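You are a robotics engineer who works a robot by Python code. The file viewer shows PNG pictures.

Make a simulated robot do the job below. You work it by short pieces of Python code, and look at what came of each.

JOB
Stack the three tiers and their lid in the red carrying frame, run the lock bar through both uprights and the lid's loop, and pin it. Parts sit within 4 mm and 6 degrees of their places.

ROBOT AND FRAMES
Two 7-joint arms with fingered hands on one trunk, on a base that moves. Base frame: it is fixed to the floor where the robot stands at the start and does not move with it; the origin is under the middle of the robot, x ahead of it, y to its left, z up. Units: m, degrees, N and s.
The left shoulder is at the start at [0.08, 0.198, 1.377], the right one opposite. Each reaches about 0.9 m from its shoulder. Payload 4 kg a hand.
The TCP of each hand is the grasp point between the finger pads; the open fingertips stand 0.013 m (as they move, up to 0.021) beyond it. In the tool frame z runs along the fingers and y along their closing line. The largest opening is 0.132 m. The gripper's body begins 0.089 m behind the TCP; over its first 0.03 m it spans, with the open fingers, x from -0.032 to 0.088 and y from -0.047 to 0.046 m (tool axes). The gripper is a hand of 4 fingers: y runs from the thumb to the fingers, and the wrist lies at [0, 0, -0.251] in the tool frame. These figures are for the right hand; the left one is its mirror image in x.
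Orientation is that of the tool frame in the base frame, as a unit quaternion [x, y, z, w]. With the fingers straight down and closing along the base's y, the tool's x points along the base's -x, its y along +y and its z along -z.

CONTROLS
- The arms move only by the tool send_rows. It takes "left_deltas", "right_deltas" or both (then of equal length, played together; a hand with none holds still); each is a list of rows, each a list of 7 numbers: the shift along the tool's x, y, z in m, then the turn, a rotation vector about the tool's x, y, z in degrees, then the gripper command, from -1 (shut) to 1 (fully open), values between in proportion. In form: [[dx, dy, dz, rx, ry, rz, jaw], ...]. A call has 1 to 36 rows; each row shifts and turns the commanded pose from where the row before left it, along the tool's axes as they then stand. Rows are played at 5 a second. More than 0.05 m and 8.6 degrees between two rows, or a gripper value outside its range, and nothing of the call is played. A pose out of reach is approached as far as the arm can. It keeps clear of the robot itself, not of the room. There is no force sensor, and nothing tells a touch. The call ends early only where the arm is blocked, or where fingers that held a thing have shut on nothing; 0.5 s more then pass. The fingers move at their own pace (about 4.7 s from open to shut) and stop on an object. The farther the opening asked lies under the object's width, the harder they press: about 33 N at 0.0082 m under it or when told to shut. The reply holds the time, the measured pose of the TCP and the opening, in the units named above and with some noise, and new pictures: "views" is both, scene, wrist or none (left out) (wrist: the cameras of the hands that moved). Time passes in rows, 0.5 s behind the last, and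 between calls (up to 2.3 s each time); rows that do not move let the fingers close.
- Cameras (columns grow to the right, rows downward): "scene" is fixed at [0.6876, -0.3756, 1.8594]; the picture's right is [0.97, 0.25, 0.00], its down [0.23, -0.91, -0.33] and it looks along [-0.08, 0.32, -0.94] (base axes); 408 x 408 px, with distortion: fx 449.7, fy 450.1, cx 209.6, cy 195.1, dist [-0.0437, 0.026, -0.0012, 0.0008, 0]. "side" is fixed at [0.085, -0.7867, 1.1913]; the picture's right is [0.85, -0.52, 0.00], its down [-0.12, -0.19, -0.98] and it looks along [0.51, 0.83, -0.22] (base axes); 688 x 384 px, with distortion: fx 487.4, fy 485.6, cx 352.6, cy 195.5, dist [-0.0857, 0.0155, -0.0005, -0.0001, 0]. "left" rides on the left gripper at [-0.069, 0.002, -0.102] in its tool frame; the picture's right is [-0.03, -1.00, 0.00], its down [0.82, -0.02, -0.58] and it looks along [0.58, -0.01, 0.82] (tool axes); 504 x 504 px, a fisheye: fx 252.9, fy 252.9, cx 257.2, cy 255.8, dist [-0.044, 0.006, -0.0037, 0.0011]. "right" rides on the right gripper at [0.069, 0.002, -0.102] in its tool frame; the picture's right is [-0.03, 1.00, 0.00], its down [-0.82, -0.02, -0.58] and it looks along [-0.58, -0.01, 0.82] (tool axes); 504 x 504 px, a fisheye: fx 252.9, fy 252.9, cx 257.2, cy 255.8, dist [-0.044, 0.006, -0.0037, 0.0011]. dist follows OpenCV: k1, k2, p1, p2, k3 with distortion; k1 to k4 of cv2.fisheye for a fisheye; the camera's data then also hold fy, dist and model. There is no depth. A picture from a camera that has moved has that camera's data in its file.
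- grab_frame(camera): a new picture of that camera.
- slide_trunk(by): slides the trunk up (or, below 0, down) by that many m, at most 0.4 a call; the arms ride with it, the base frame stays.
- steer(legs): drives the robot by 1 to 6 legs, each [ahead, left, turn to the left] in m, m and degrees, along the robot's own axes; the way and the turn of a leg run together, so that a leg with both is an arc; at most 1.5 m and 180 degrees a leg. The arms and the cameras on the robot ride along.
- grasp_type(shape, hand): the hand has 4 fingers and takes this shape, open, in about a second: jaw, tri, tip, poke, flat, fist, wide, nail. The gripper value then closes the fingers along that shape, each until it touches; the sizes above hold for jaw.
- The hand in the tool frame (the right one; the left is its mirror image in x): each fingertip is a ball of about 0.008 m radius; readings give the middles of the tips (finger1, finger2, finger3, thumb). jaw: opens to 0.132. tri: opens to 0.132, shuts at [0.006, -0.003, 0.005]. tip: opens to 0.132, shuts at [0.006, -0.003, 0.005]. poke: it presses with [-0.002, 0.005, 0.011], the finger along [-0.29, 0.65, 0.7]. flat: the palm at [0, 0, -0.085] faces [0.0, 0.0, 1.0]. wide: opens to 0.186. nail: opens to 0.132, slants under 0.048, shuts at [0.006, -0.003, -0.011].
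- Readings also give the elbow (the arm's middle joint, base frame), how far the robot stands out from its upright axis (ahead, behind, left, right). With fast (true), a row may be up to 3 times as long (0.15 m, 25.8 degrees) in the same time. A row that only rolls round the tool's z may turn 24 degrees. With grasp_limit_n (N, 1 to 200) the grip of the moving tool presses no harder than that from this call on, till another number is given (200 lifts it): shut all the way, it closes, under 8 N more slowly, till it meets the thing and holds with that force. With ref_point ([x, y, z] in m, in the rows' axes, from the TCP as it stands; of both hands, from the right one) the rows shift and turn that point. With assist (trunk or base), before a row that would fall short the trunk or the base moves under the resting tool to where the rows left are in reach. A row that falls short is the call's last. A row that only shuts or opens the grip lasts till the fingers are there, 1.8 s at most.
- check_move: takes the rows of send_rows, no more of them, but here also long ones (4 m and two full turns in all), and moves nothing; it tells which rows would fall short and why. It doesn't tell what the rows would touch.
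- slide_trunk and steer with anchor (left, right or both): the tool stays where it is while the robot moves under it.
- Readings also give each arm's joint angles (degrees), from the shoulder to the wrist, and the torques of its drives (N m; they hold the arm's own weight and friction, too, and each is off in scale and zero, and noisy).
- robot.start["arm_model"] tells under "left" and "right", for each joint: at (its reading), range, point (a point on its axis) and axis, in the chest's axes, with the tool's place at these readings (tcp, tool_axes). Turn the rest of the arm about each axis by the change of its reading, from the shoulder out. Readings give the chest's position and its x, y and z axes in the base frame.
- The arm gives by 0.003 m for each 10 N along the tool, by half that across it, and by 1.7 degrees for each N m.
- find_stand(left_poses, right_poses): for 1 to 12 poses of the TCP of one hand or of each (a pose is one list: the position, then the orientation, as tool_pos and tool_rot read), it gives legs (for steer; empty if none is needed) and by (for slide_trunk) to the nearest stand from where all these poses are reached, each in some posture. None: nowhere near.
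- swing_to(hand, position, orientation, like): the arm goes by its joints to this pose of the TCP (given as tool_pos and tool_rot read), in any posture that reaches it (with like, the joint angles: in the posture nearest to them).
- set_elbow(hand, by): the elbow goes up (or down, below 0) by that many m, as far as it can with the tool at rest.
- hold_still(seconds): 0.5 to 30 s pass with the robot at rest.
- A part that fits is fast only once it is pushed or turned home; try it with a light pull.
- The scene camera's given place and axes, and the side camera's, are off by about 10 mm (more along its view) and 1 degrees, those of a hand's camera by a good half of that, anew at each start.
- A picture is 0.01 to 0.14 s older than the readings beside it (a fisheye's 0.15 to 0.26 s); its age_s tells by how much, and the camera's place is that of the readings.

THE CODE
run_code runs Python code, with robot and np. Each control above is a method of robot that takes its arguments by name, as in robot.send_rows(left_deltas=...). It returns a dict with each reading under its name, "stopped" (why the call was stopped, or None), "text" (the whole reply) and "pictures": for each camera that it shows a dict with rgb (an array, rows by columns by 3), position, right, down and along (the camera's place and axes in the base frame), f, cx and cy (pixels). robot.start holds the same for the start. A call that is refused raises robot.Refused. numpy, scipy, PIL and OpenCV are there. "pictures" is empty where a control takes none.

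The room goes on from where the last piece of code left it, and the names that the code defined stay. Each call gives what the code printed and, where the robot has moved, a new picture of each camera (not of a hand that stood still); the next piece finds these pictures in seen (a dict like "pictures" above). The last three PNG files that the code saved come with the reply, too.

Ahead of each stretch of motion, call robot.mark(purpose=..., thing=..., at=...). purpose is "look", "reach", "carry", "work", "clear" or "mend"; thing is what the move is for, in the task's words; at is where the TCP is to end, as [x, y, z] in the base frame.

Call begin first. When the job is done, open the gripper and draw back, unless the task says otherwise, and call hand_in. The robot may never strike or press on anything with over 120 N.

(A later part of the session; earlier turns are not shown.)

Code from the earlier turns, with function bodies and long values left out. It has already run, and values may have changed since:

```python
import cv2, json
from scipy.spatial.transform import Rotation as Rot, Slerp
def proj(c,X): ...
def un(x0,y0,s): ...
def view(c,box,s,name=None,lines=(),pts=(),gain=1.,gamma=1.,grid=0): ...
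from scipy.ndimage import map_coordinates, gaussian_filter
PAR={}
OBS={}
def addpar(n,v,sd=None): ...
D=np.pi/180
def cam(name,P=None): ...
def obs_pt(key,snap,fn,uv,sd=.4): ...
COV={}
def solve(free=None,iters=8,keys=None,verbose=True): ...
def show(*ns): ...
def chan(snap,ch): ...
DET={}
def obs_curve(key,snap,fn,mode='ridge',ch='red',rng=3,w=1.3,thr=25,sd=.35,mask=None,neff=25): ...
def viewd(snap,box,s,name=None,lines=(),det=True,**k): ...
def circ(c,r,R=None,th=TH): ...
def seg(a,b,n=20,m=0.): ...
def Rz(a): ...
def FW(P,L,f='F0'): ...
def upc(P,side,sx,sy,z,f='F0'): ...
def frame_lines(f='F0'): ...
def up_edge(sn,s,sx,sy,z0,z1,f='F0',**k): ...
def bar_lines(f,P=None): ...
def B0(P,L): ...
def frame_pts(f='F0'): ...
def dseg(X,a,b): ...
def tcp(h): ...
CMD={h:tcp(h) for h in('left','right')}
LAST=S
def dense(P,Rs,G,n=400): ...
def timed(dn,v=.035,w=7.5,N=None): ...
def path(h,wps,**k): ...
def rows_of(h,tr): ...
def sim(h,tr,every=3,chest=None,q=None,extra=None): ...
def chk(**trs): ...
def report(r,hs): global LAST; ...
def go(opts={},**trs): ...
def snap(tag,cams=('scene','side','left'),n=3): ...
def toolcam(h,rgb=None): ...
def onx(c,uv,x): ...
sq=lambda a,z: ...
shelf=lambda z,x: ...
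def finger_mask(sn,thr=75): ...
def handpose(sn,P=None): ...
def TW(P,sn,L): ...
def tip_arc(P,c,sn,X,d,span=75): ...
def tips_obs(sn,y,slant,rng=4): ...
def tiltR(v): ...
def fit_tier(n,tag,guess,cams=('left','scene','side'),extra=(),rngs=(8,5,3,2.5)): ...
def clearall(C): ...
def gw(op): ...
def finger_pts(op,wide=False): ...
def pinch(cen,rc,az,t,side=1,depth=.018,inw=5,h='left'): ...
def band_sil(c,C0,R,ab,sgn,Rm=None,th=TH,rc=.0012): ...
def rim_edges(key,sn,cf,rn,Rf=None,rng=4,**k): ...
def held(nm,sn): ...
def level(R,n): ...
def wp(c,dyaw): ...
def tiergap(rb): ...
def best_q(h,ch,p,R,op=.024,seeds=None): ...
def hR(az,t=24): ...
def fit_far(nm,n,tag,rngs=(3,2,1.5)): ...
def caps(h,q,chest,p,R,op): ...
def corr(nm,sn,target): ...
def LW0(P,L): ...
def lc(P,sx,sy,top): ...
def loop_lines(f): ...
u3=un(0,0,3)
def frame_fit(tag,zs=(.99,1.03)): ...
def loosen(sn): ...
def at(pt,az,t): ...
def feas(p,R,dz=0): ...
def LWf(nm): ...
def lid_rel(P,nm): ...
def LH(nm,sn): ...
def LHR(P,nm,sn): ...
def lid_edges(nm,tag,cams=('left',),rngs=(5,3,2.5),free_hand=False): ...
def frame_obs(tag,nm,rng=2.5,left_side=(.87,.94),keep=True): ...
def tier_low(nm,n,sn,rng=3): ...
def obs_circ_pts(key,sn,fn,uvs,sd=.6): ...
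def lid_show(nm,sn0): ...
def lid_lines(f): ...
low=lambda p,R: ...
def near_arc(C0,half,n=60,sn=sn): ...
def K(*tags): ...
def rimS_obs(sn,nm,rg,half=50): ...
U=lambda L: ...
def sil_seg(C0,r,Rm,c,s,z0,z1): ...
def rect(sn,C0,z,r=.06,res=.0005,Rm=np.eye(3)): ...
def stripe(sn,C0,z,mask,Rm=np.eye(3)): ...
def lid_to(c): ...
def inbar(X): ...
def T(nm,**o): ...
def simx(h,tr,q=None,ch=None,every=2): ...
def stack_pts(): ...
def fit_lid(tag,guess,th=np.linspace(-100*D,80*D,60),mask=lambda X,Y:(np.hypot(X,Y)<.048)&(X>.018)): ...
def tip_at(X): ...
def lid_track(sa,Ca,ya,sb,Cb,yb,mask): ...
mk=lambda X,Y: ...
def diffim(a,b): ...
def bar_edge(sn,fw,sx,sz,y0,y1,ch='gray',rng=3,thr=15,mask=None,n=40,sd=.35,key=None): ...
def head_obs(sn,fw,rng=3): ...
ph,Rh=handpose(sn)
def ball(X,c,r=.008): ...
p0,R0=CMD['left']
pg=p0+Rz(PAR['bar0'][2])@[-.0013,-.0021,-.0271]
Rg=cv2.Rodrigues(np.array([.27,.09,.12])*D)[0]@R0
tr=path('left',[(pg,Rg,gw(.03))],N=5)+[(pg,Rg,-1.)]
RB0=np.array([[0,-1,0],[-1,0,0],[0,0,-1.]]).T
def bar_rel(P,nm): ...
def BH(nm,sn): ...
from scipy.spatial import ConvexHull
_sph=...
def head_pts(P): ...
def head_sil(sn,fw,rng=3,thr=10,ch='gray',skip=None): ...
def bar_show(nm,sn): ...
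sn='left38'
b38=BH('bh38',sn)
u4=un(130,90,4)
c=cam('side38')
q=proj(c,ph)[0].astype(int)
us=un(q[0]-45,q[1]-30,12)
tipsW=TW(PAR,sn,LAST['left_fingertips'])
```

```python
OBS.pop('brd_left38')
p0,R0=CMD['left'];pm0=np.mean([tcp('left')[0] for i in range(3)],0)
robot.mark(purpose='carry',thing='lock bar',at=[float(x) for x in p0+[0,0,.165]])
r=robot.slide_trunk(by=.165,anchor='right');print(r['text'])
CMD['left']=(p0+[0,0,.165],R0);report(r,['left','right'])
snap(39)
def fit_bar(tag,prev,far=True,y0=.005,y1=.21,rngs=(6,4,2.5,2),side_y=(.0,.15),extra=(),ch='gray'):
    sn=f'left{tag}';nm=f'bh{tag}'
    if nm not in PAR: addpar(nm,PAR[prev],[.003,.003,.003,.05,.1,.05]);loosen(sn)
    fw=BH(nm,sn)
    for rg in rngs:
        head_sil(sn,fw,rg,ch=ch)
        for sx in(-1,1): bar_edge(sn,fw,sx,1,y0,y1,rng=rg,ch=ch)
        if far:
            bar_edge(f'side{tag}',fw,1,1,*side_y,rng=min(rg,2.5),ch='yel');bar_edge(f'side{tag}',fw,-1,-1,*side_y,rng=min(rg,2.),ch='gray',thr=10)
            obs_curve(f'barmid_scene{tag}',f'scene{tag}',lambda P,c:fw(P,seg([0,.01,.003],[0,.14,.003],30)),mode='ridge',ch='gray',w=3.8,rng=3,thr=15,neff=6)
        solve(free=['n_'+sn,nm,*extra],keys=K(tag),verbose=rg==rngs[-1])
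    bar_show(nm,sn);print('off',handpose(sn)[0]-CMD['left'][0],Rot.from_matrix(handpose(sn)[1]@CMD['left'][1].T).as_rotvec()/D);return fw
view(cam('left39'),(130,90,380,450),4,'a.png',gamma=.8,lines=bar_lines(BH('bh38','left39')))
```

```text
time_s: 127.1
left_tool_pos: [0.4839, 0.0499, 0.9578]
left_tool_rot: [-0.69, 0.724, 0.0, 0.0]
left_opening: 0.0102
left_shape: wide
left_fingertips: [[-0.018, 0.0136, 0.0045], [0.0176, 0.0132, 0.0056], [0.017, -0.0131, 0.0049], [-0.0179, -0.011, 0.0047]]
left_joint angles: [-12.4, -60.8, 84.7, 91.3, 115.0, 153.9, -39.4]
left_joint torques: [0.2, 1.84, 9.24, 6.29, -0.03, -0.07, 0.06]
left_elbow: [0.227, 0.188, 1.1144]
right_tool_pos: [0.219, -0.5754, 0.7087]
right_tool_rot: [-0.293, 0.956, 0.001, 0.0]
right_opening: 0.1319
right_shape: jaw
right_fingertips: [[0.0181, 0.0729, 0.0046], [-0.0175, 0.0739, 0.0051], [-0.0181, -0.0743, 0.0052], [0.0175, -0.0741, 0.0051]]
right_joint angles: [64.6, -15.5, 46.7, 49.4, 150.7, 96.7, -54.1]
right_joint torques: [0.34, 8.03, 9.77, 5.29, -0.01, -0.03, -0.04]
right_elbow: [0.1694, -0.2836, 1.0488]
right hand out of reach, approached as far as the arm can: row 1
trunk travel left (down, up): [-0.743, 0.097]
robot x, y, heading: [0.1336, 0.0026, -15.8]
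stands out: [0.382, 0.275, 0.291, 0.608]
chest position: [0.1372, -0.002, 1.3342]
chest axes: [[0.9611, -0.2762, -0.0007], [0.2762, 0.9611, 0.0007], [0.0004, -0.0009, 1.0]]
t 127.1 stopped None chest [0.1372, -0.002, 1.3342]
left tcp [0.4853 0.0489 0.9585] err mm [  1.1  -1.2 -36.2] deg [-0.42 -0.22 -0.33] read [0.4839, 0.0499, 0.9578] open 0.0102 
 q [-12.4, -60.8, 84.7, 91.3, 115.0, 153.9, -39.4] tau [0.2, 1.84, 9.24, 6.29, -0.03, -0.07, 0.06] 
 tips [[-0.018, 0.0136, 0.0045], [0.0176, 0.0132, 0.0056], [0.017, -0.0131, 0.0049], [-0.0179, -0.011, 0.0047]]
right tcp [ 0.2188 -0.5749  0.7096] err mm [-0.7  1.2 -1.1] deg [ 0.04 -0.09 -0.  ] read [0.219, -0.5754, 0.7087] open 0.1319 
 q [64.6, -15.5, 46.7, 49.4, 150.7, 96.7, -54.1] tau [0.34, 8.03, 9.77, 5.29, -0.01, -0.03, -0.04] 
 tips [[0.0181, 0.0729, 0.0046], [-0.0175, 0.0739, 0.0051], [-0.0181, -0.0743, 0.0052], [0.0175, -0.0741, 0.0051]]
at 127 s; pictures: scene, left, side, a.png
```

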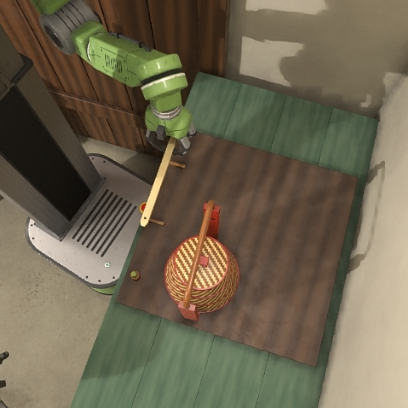

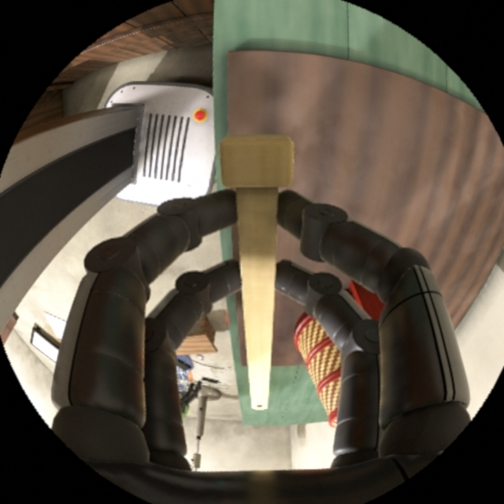

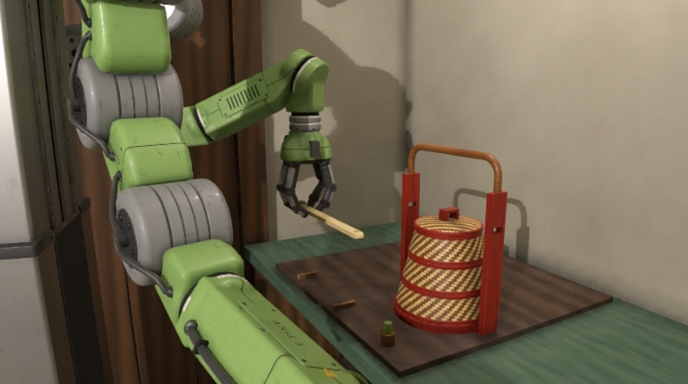

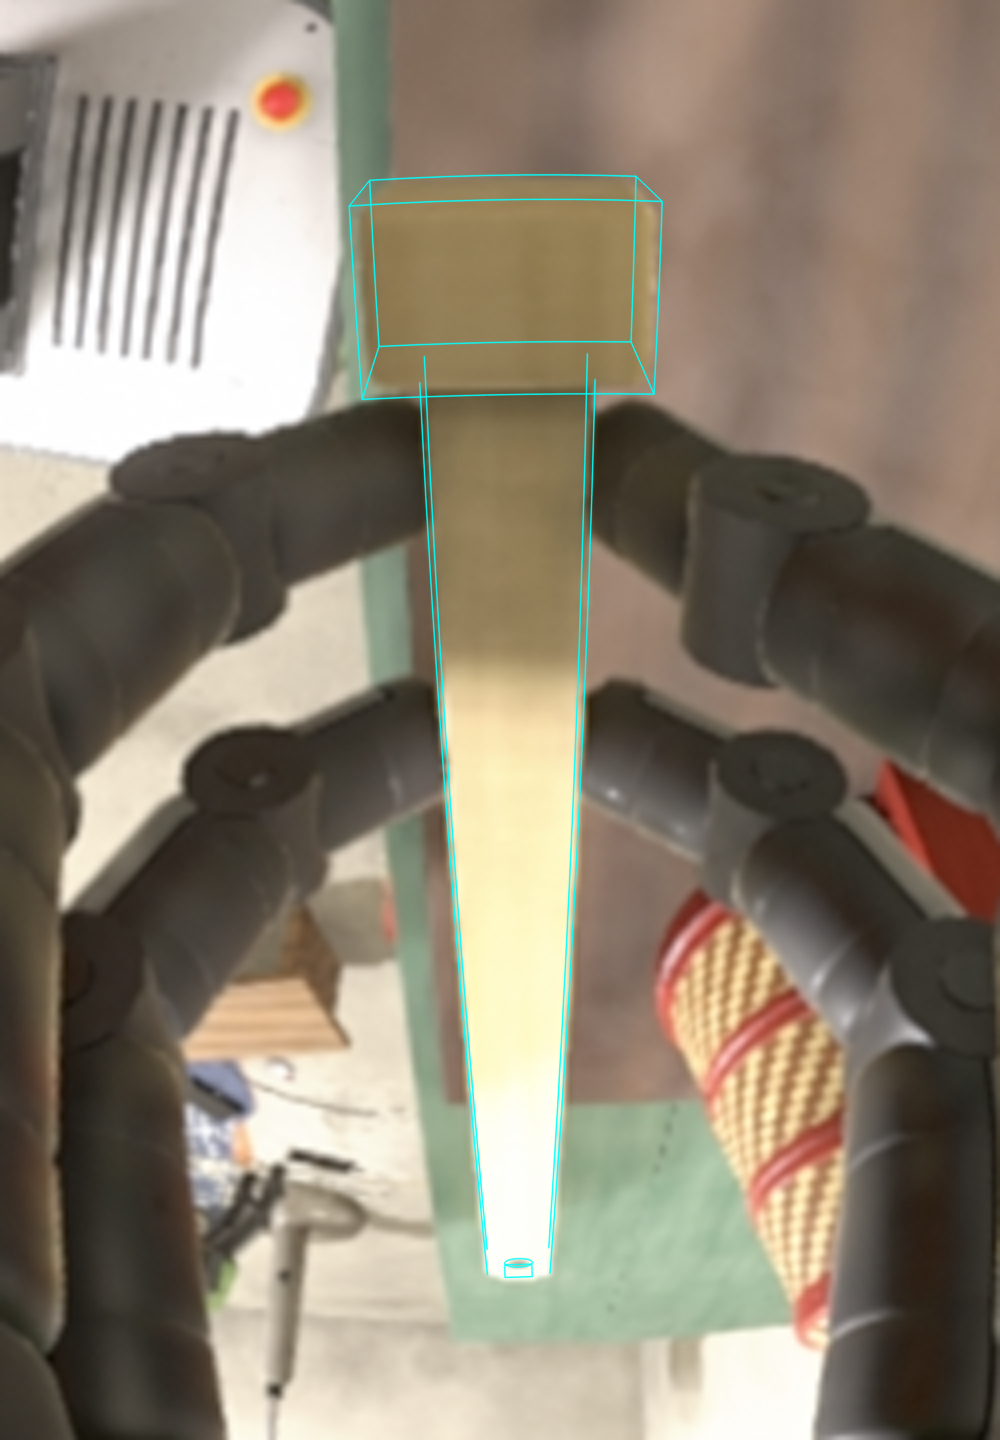

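```python
CMD['left']=(np.array([p0[0],p0[1],.958]),R0);CMD['right']=tcp('right')
chk(left=[(*CMD['left'],-1.)]);print(CMD['left'][0]+np.array(LAST['left_fingertips'])@R0.T)
obs_pt('hole_left39','left39',lambda P:BH('bh39','left39')(P,[0,0,.0039]),u4(518,1265),.4)
addpar('bh39',PAR['bh38'],[.0002,.0005,.0003,.05,.01,.05]);loosen('left39')
b39=fit_bar(39,'bh38',rngs=(2,),ch='yel')
FN='F4';FP=np.vstack([frame_pts(FN),stack_pts()])
yo=PAR['Fd'][0]+PAR['Fd'][1]/2;print('outer face',yo)
def bar_cmd(nm,sn,ytip,dx=0,dz=0,pitch=0,yaw=0):
    # commanded pose that puts the bar's tip at frame-local y=ytip on the slot line
    o,Rr=bar_rel(PAR,nm);Rw=Rz(PAR[FN][2]+yaw*D)@cv2.Rodrigues(np.array([pitch*D,0,0.]))[0];Rh=Rw@Rr.T
    tip=FW(PAR,[dx,ytip,PAR['slot'][0]+dz],FN);ph=tip-Rh@(Rr@[0,-PAR['bard'][6]-.19,0]+o)
    pa,Ra=handpose(sn);pc,Rc=CMD['left']
    return ph-(pa-pc),Rc@Ra.T@Rh,-1.
wp=bar_cmd('bh39','left39',yo+.014)
p0=CMD['left'][0]
tr=path('left',[(p0*.55+wp[0]*.45+[-.005,.028,.008],wp[1],-1.),wp],v=.028)
q=simx('left',tr,every=1)
o,Rr=bar_rel(PAR,'bh39')
print([np.round((dseg(FP[:,:3],p+R@o,p+R@(o+Rr@[0,-.208,0]))-FP[:,3]).min(),3) for p,R,g in tr])
tr2=[bar_cmd('bh39','left39',yo-d) for d in(0,.04,.08,.12,.168)]
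simx('left',tr2,q,every=1);chk(left=tr+tr2)
```

```text
every row is in reach
left fingertips at the last pose, as now bent (base frame): [[0.471, 0.068, 0.954], [0.47, 0.032, 0.954], [0.495, 0.03, 0.954], [0.496, 0.066, 0.954]]
[[0.4714 0.0687 0.9536]
 [0.4702 0.0332 0.9523]
 [0.4965 0.0326 0.953 ]
 [0.496  0.0675 0.9534]]
iters 2 rms 0.3428571428571429 worst [('headsil_left39', 0.6), ('bar115_left39', 0.6), ('bar-115_left39', 0.5), ('hole_left39', 0.3), ('bar-1-10_side39', 0.2), ('bar110_side39', 0.1), ('barmid_scene39', 0.1)]
bh39 in tool [-0.0021  0.001   0.0029] pitch,roll,yaw [0.1723 0.9737 1.2912] sd [0.0001 0.0001 0.0002] [0.1232 0.4861 0.0411] 
  tip [ 0.4803 -0.1565  0.9539] grip [0.4857 0.0515 0.955 ] world rot [ 0.3121  0.6946 -1.4879]
off [ 0.0025 -0.0008 -0.0002] [-0.1569 -0.3657 -0.2189]
outer face 0.10368015138739663
0 [0.488 0.058 0.96 ] [-10 -62  86  91 115 154 -41] 0.0 {} ('ymax', np.float64(0.302)) elb [0.23 0.19 1.12]
1 [0.496 0.073 0.965] [ -6 -63  88  90 115 154 -44] 0.0 {} ('ymax', np.float64(0.293)) elb [0.23 0.18 1.12]
2 [0.512 0.094 0.971] [ -1 -63  91  87 115 153 -49] 0.0 {} ('ymax', np.float64(0.279)) elb [0.23 0.18 1.13]
3 [0.533 0.109 0.977] [  4 -58  91  83 112 157 -56] 0.0 {} ('ymax', np.float64(0.267)) elb [0.25 0.17 1.12]
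4 [0.559 0.117 0.98 ] [  6 -52  93  76 112 157 -58] 0.0 {} ('ymax', np.float64(0.259)) elb [0.27 0.17 1.13]
5 [0.586 0.121 0.982] [  8 -45  92  69 112 157 -60] 0.0 {} ('ymax', np.float64(0.253)) elb [0.3  0.16 1.13]
6 [0.604 0.122 0.983] [  9 -39  91  65 112 157 -60] 0.0 {} ('ymax', np.float64(0.25)) elb [0.31 0.16 1.13]
7 [0.613 0.123 0.983] [  9 -37  91  63 112 157 -60] 0.0 {} ('ymax', np.float64(0.249)) elb [0.32 0.16 1.13]
[np.float64(0.092), np.float64(0.089), np.float64(0.085), np.float64(0.066), np.float64(0.041), np.float64(0.019), np.float64(0.016), np.float64(0.015)]
0 [0.613 0.109 0.983] [  6 -36  90  63 112 157 -58] 0.0 {} ('ymax', np.float64(0.253)) elb [0.33 0.16 1.13]
1 [0.614 0.069 0.983] [  0 -32  88  62 111 158 -53] 0.0 {} ('ymax', np.float64(0.261)) elb [0.33 0.15 1.13]
2 [0.615 0.029 0.983] [ -6 -28  85  60 110 159 -48] 0.0 {} ('ymax', np.float64(0.265)) elb [0.35 0.14 1.13]
3 [ 0.616 -0.011  0.983] [-11 -22  81  58 109 160 -43] 0.0 {'brk': 45} ('ymax', np.float64(0.265)) elb [0.36 0.12 1.13]
4 [ 0.617 -0.059  0.983] [-17 -14  76  55 109 160 -38] 0.0 {'neck': 9, 'body': 6, 'f0': 12, 'f1': 12, 'f2': 17, 'brk': 4} ('ymax', np.float64(0.258)) elb [0.37 0.1  1.13]
left hand would fall short: row 6, 7, 8 (row 6: the arm would meet the robot's body; short by 0.026 m and 0.0 degrees; another posture of the arm reaches the last pose; with assist the robot looks for a place from which the rows are in reach)
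left fingertips at the last pose, as now bent (base frame): [[0.602, -0.043, 0.98], [0.603, -0.079, 0.98], [0.628, -0.079, 0.98], [0.627, -0.043, 0.98]]
at 127 s; pictures: scene, side
```

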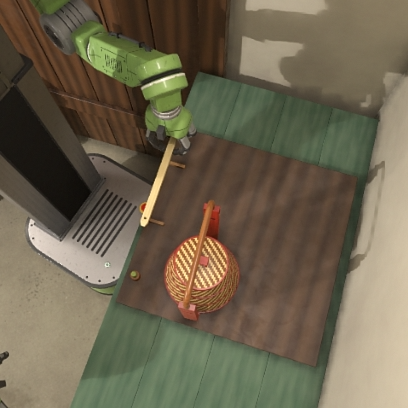

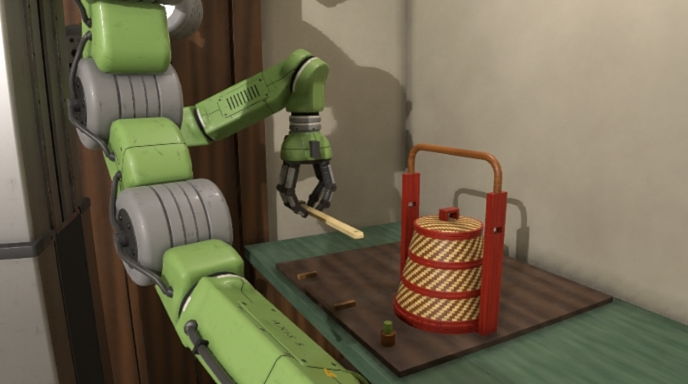

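```python
p0,R0=CMD['left']
robot.mark(purpose='carry',thing='lock bar',at=[float(x) for x in wp[0]])
r=robot.slide_trunk(by=.055);print(r['text'])
CMD['left']=(p0+[0,0,.055],R0);CMD['right']=tcp('right');report(r,['left'])
chk(left=[(*CMD['left'],-1.)])
p0=CMD['left'][0]
tr=path('left',[(p0*.55+wp[0]*.45+[-.005,.028,-.003],wp[1],-1.),wp],v=.028)
q=simx('left',tr,every=2);simx('left',tr2,q,every=2);chk(left=tr+tr2)
```

```text
time_s: 128.4
left_tool_pos: [0.4856, 0.049, 1.0135]
left_tool_rot: [-0.69, 0.724, 0.0, 0.0]
left_opening: 0.0102
left_shape: wide
left_fingertips: [[-0.018, 0.0136, 0.0045], [0.0176, 0.0132, 0.0056], [0.017, -0.0131, 0.0049], [-0.0179, -0.011, 0.0047]]
left_joint angles: [-12.4, -60.9, 84.9, 91.2, 114.9, 154.0, -39.5]
left_joint torques: [0.05, 1.52, 9.4, 6.02, -0.11, 0.01, 0.02]
left_elbow: [0.2291, 0.1875, 1.1665]
right_tool_pos: [0.2174, -0.5736, 0.7629]
right_tool_rot: [-0.293, 0.956, 0.001, 0.0]
right_opening: 0.1319
right_shape: jaw
right_fingertips: [[0.0181, 0.0729, 0.0046], [-0.0175, 0.0739, 0.0051], [-0.0181, -0.0743, 0.0052], [0.0175, -0.0741, 0.0051]]
right_joint angles: [64.6, -15.9, 47.5, 48.8, 150.8, 96.5, -54.0]
right_joint torques: [0.76, 7.49, 9.78, 5.32, -0.03, 0.04, -0.02]
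right_elbow: [0.1676, -0.2805, 1.0981]
trunk travel left (down, up): [-0.798, 0.042]
robot x, y, heading: [0.1336, 0.0026, -15.8]
stands out: [0.382, 0.275, 0.291, 0.608]
chest position: [0.1359, -0.0021, 1.388]
chest axes: [[0.9611, -0.2762, -0.0009], [0.2762, 0.9611, 0.0009], [0.0006, -0.0011, 1.0]]
t 128.4 stopped None chest [0.1359, -0.0021, 1.388]
left tcp [0.4863 0.0492 1.0136] err mm [ 2.2 -0.9  0.6] deg [-0.41 -0.17 -0.25] read [0.4856, 0.049, 1.0135] open 0.0102 
 q [-12.4, -60.9, 84.9, 91.2, 114.9, 154.0, -39.5] tau [0.05, 1.52, 9.4, 6.02, -0.11, 0.01, 0.02] 
 tips [[-0.018, 0.0136, 0.0045], [0.0176, 0.0132, 0.0056], [0.017, -0.0131, 0.0049], [-0.0179, -0.011, 0.0047]]
every row is in reach
left fingertips at the last pose, as now bent (base frame): [[0.471, 0.068, 1.009], [0.47, 0.032, 1.009], [0.495, 0.03, 1.009], [0.496, 0.066, 1.009]]
0 [0.488 0.058 1.011] [-10 -61  85  91 115 153 -41] 0.0 {} ('ymax', np.float64(0.301)) elb [0.23 0.19 1.17]
2 [0.512 0.095 1.003] [  0 -58  84  88 118 150 -46] 0.0 {} ('ymax', np.float64(0.277)) elb [0.23 0.18 1.16]
4 [0.56  0.117 0.992] [  6 -48  82  78 121 147 -50] 0.0 {} ('ymax', np.float64(0.257)) elb [0.27 0.17 1.16]
6 [0.604 0.122 0.984] [  9 -37  80  69 122 145 -50] 0.0 {} ('ymax', np.float64(0.249)) elb [0.31 0.16 1.16]
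7 [0.613 0.123 0.983] [  9 -34  79  67 123 144 -50] 0.0 {} ('ymax', np.float64(0.248)) elb [0.32 0.16 1.16]
0 [0.613 0.109 0.983] [  6 -33  78  67 122 145 -48] 0.0 {} ('ymax', np.float64(0.252)) elb [0.32 0.16 1.15]
2 [0.615 0.029 0.983] [ -6 -26  74  64 121 146 -37] 0.0 {} ('ymax', np.float64(0.263)) elb [0.34 0.14 1.15]
4 [ 0.617 -0.059  0.983] [-17 -13  67  59 122 145 -25] 0.0 {'neck': 9, 'body': 6, 'f0': 12, 'f1': 12, 'f2': 17, 'brk': 4} ('ymax', np.float64(0.257)) elb [0.37 0.1  1.15]
every row is in reach
left fingertips at the last pose, as now bent (base frame): [[0.602, -0.043, 0.98], [0.603, -0.079, 0.98], [0.628, -0.079, 0.98], [0.627, -0.043, 0.98]]
at 128 s; pictures: scene, right, left, side
```

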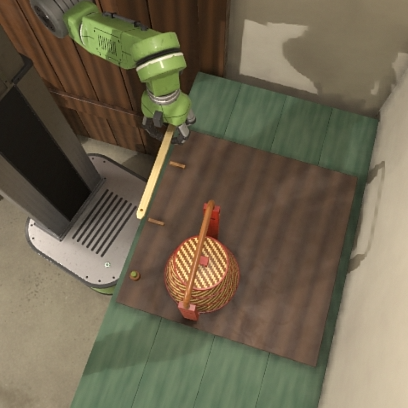

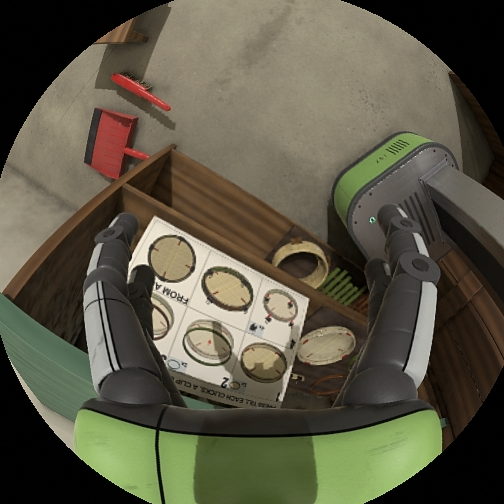

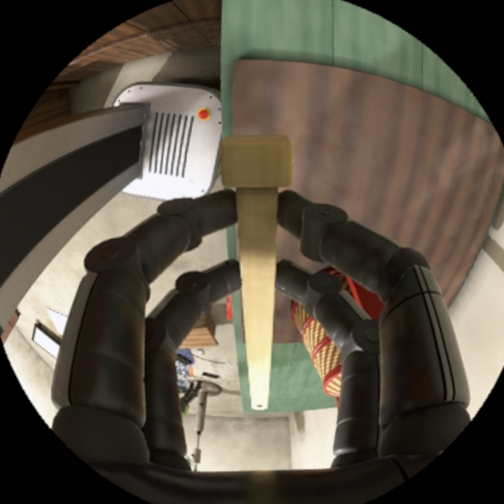

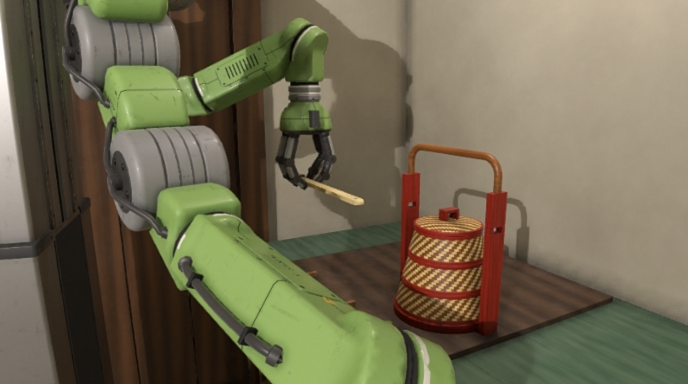

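```python
robot.mark(purpose='carry',thing='lock bar',at=[float(x) for x in tr[-1][0]])
r=go(left=tr)
snap(40,n=5)
addpar('bh40',PAR['bh39'],[.0002,.0005,.0003,.05,.01,.05]);loosen('left40');b40=BH('bh40','left40')
view(cam('left40'),(215,370,305,460),12,'a.png',gamma=1.)
view(cam('left40'),(130,90,380,480),4,'b.png',gamma=.8,lines=bar_lines(b40)+frame_lines(FN))
c=cam('side40');view(c,(320,160,440,240),12,'c.png',gamma=.8)
```

```text
t 130.9 stopped None chest [0.1376, -0.0009, 1.3853]
left tcp [0.6158 0.121  0.9809] err mm [ 3.2 -1.6 -2.2] deg [-0.48 -0.2  -0.52] read [0.6143, 0.1207, 0.9821] open 0.0102 
 q [8.8, -31.3, 73.4, 72.3, 118.8, 149.9, -54.6] tau [-0.34, 7.06, 10.64, 6.3, 0.07, -0.19, 0.11] 
 tips [[-0.018, 0.0136, 0.0045], [0.0176, 0.0132, 0.0056], [0.017, -0.0131, 0.0049], [-0.0179, -0.011, 0.0047]]
at 131 s; pictures: scene, left, side, a.png, b.png, c.png
```

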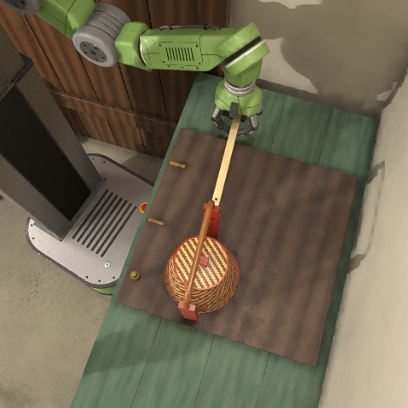

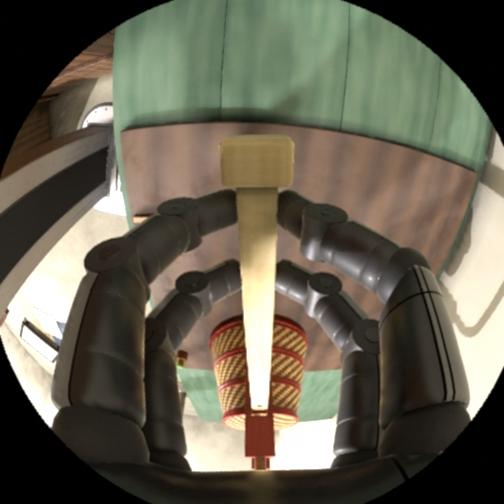

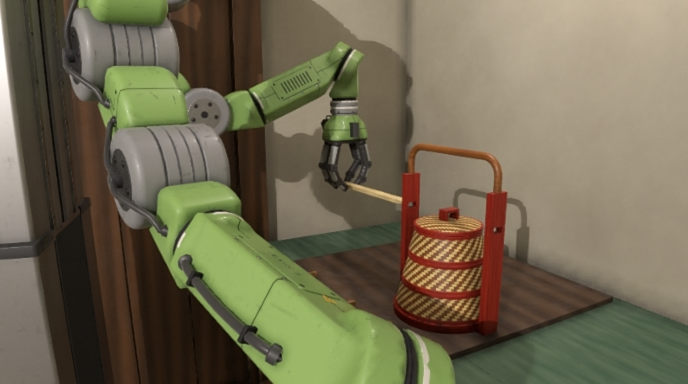

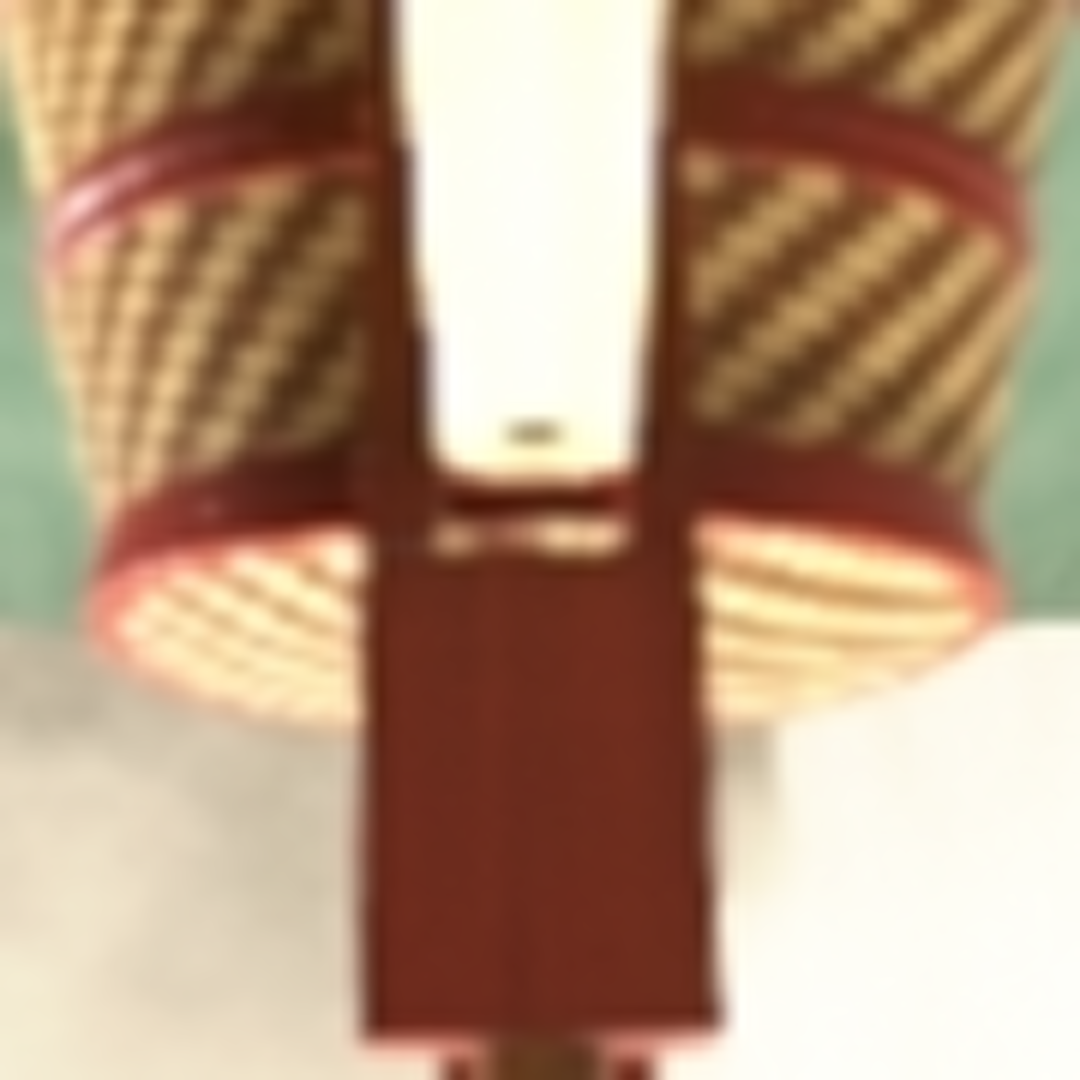

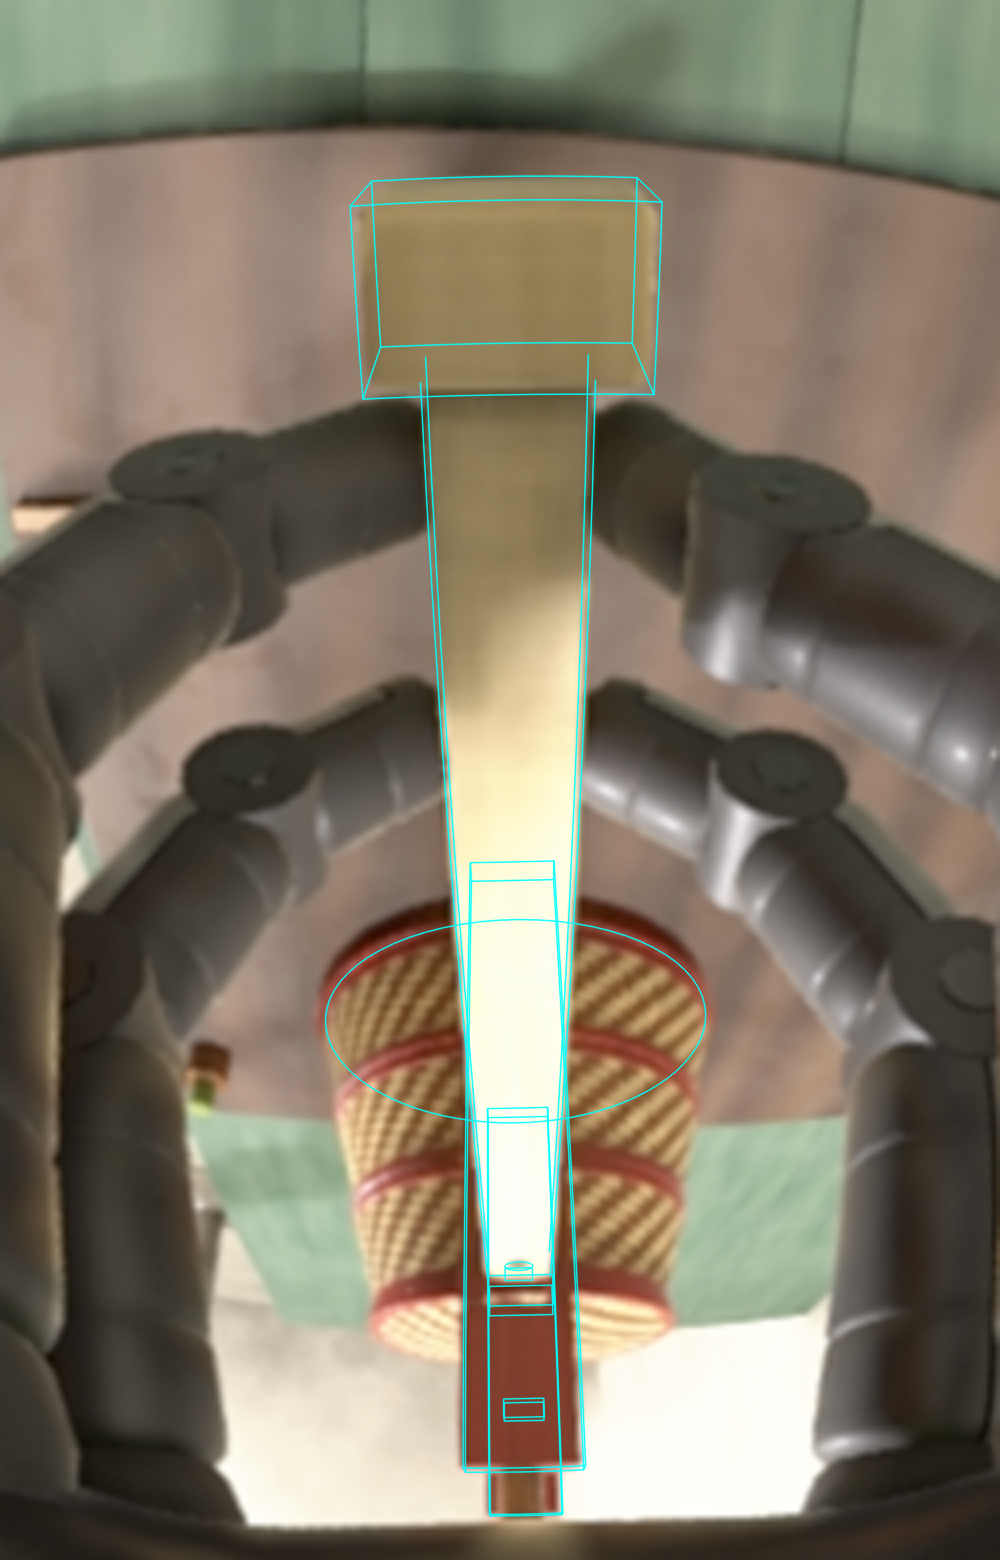

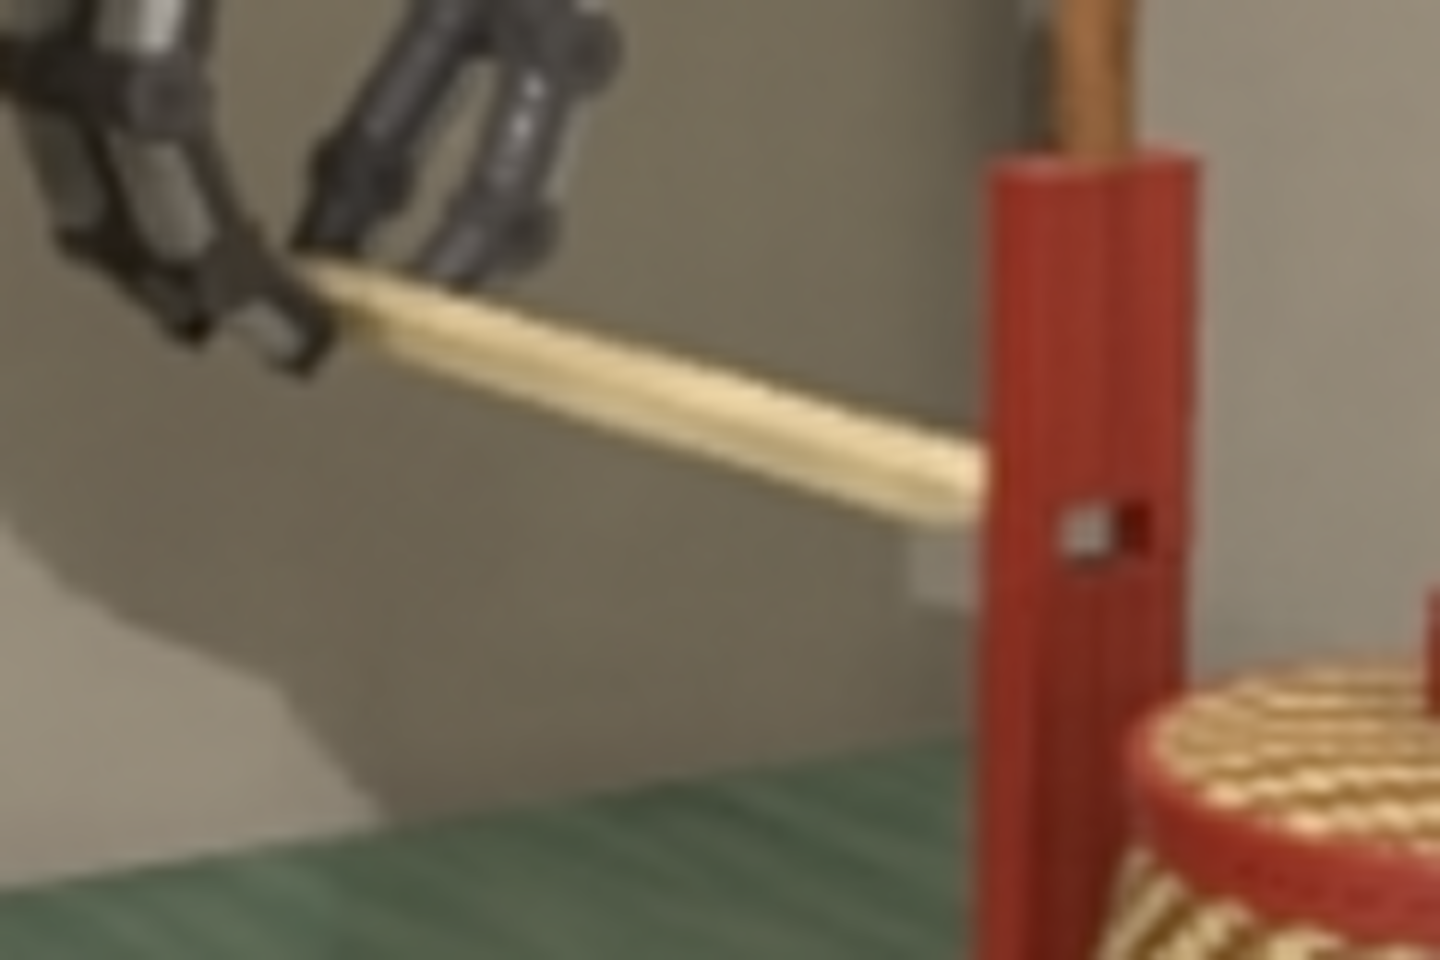

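```python
sn='left40';u12=un(215,370,12)
def inF(X): F=PAR[FN];return (np.array(X)-[F[0],F[1],PAR['slot'][0]])@Rz(F[2])
obs_pt('hole_left40',sn,lambda P:b40(P,[0,0,.0039]),u12(534,433),.3)
obs_pt('slotT_left40',sn,lambda P:FW(P,[0,yo,P['slot'][0]+.005],FN),u12(533,556),.3)
obs_pt('slotB_left40',sn,lambda P:FW(P,[0,yo-P['Fd'][1],P['slot'][0]-.005],FN),u12(533,503),1.)
def frame_in_left(sn,rg,lidc):
    k=dict(rng=rg,thr=12,f=FN,ch='gray')
    up_edge(sn,1,-1,1,.99,1.032,**k);up_edge(sn,1,1,1,.99,1.032,**k)
    obs_curve('uptop_'+sn,sn,lambda P,c:seg(upc(P,1,-1,1,None,FN),upc(P,1,1,1,None,FN),10,.1),mode='edge',ch='gray',rng=min(rg,2),thr=12,neff=3)
    obs_curve('trayo_'+sn,sn,lambda P,c:circ(FW(P,[0,0,P['zb'][0]],FN),P['trayd'][0]+P['trayd'][2],th=np.r_[np.linspace(25*D,65*D,15),np.linspace(115*D,155*D,15)]),mode='edge',ch='gray',neff=4,rng=rg,thr=12,sd=.7)
def bar_far(tag,fw,side_y,scene_y,rg=2):
    for y0,y1 in side_y:
        bar_edge(f'side{tag}',fw,1,1,y0,y1,rng=rg,ch='gray',thr=10);bar_edge(f'side{tag}',fw,-1,-1,y0,y1,rng=rg,ch='gray',thr=10)
    for y0,y1 in scene_y:
        obs_curve(f'barmid{y0}_scene{tag}',f'scene{tag}',lambda P,c,y0=y0,y1=y1:fw(P,seg([0,y0,.003],[0,y1,.003],30)),mode='ridge',ch='gray',w=4.2,rng=3,thr=15,neff=6)
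for rg in(3,2,2):
    frame_in_left(sn,rg,None);head_sil(sn,b40,2,ch='yel')
    for sx in(-1,1): bar_edge(sn,b40,sx,1,.0,.21,rng=rg,ch='gray',sd=.6)
    bar_far(40,b40,[(.02,.14)],[(.015,.13)])
    solve(free=['n_'+sn,'bh40'],keys=K(40))
bar_show('bh40',sn);print('off',handpose(sn)[0]-CMD['left'][0],Rot.from_matrix(handpose(sn)[1]@CMD['left'][1].T).as_rotvec()/D)
print('tip',inF(b40(PAR,[0,-.018,0]))*1e3,'grip',inF(b40(PAR,[0,.19,0]))*1e3)
for k_ in K(40): print(k_,np.round(OBS[k_](PAR).mean(),2),np.round(OBS[k_](PAR)[:2],2))
viewd(sn,(215,370,305,470),12,'a.png',lines=bar_lines(b40)+frame_lines(FN))
viewd('side40',(320,160,440,240),12,'c.png',gamma=.8,lines=bar_lines(b40)+frame_lines(FN))
viewd('scene40',(185,100,265,230),10,'b.png',gamma=.8,lines=bar_lines(b40)+frame_lines(FN))
```

```text
iters 2 rms 0.3153846153846154 worst [('slotT_left40', 0.6), ('slotB_left40', 0.6), ('uptop_left40', 0.5), ('headsil_left40', 0.5), ('hole_left40', 0.3), ('up111_left40', 0.3), ('bar-110_left40', 0.3), ('bar110_left40', 0.3)]
iters 2 rms 0.3153846153846154 worst [('slotT_left40', 0.6), ('slotB_left40', 0.6), ('uptop_left40', 0.5), ('headsil_left40', 0.5), ('bar110_left40', 0.4), ('up111_left40', 0.3), ('bar-110_left40', 0.3), ('hole_left40', 0.2)]
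iters 1 rms 0.3153846153846154 worst [('slotT_left40', 0.6), ('slotB_left40', 0.6), ('uptop_left40', 0.5), ('headsil_left40', 0.5), ('hole_left40', 0.3), ('up111_left40', 0.3), ('bar-110_left40', 0.3), ('bar110_left40', 0.3)]
bh40 in tool [-0.0022  0.0011  0.0027] pitch,roll,yaw [0.3304 0.9883 1.283 ] sd [0.0001 0.0001 0.0002] [0.0987 0.4941 0.047 ] 
  tip [ 0.6191 -0.0831  0.9797] grip [0.6151 0.1248 0.9792] world rot [-0.1423  0.2396  1.0995]
off [ 0.0035  0.     -0.0011] [-0.4606 -0.1441 -0.3569]
tip [  0.5063 118.6156  -0.2975] grip [  1.037  326.6143  -0.8057]
hole_left40 0.27 [0.38 0.17]
slotT_left40 -0.58 [-0.36 -0.79]
slotB_left40 -0.49 [-0.17 -0.8 ]
up1-11_left40 -0.19 [0.26 0.01]
up111_left40 0.27 [0.26 0.13]
uptop_left40 -0.17 [0.53 0.36]
trayo_left40 0.07 [0.26 0.26]
headsil_left40 -0.17 [ 0.05 -0.1 ]
bar-110_left40 -0.04 [-0.43 -0.35]
bar110_left40 0.07 [0.27 0.34]
bar1120_side40 0.14 [0.14 0.14]
bar-1-120_side40 -0.09 [-0.29 -0.28]
barmid0.015_scene40 -0.08 [-0.03 -0.03]
at 131 s; pictures: a.png, c.png, b.png
```

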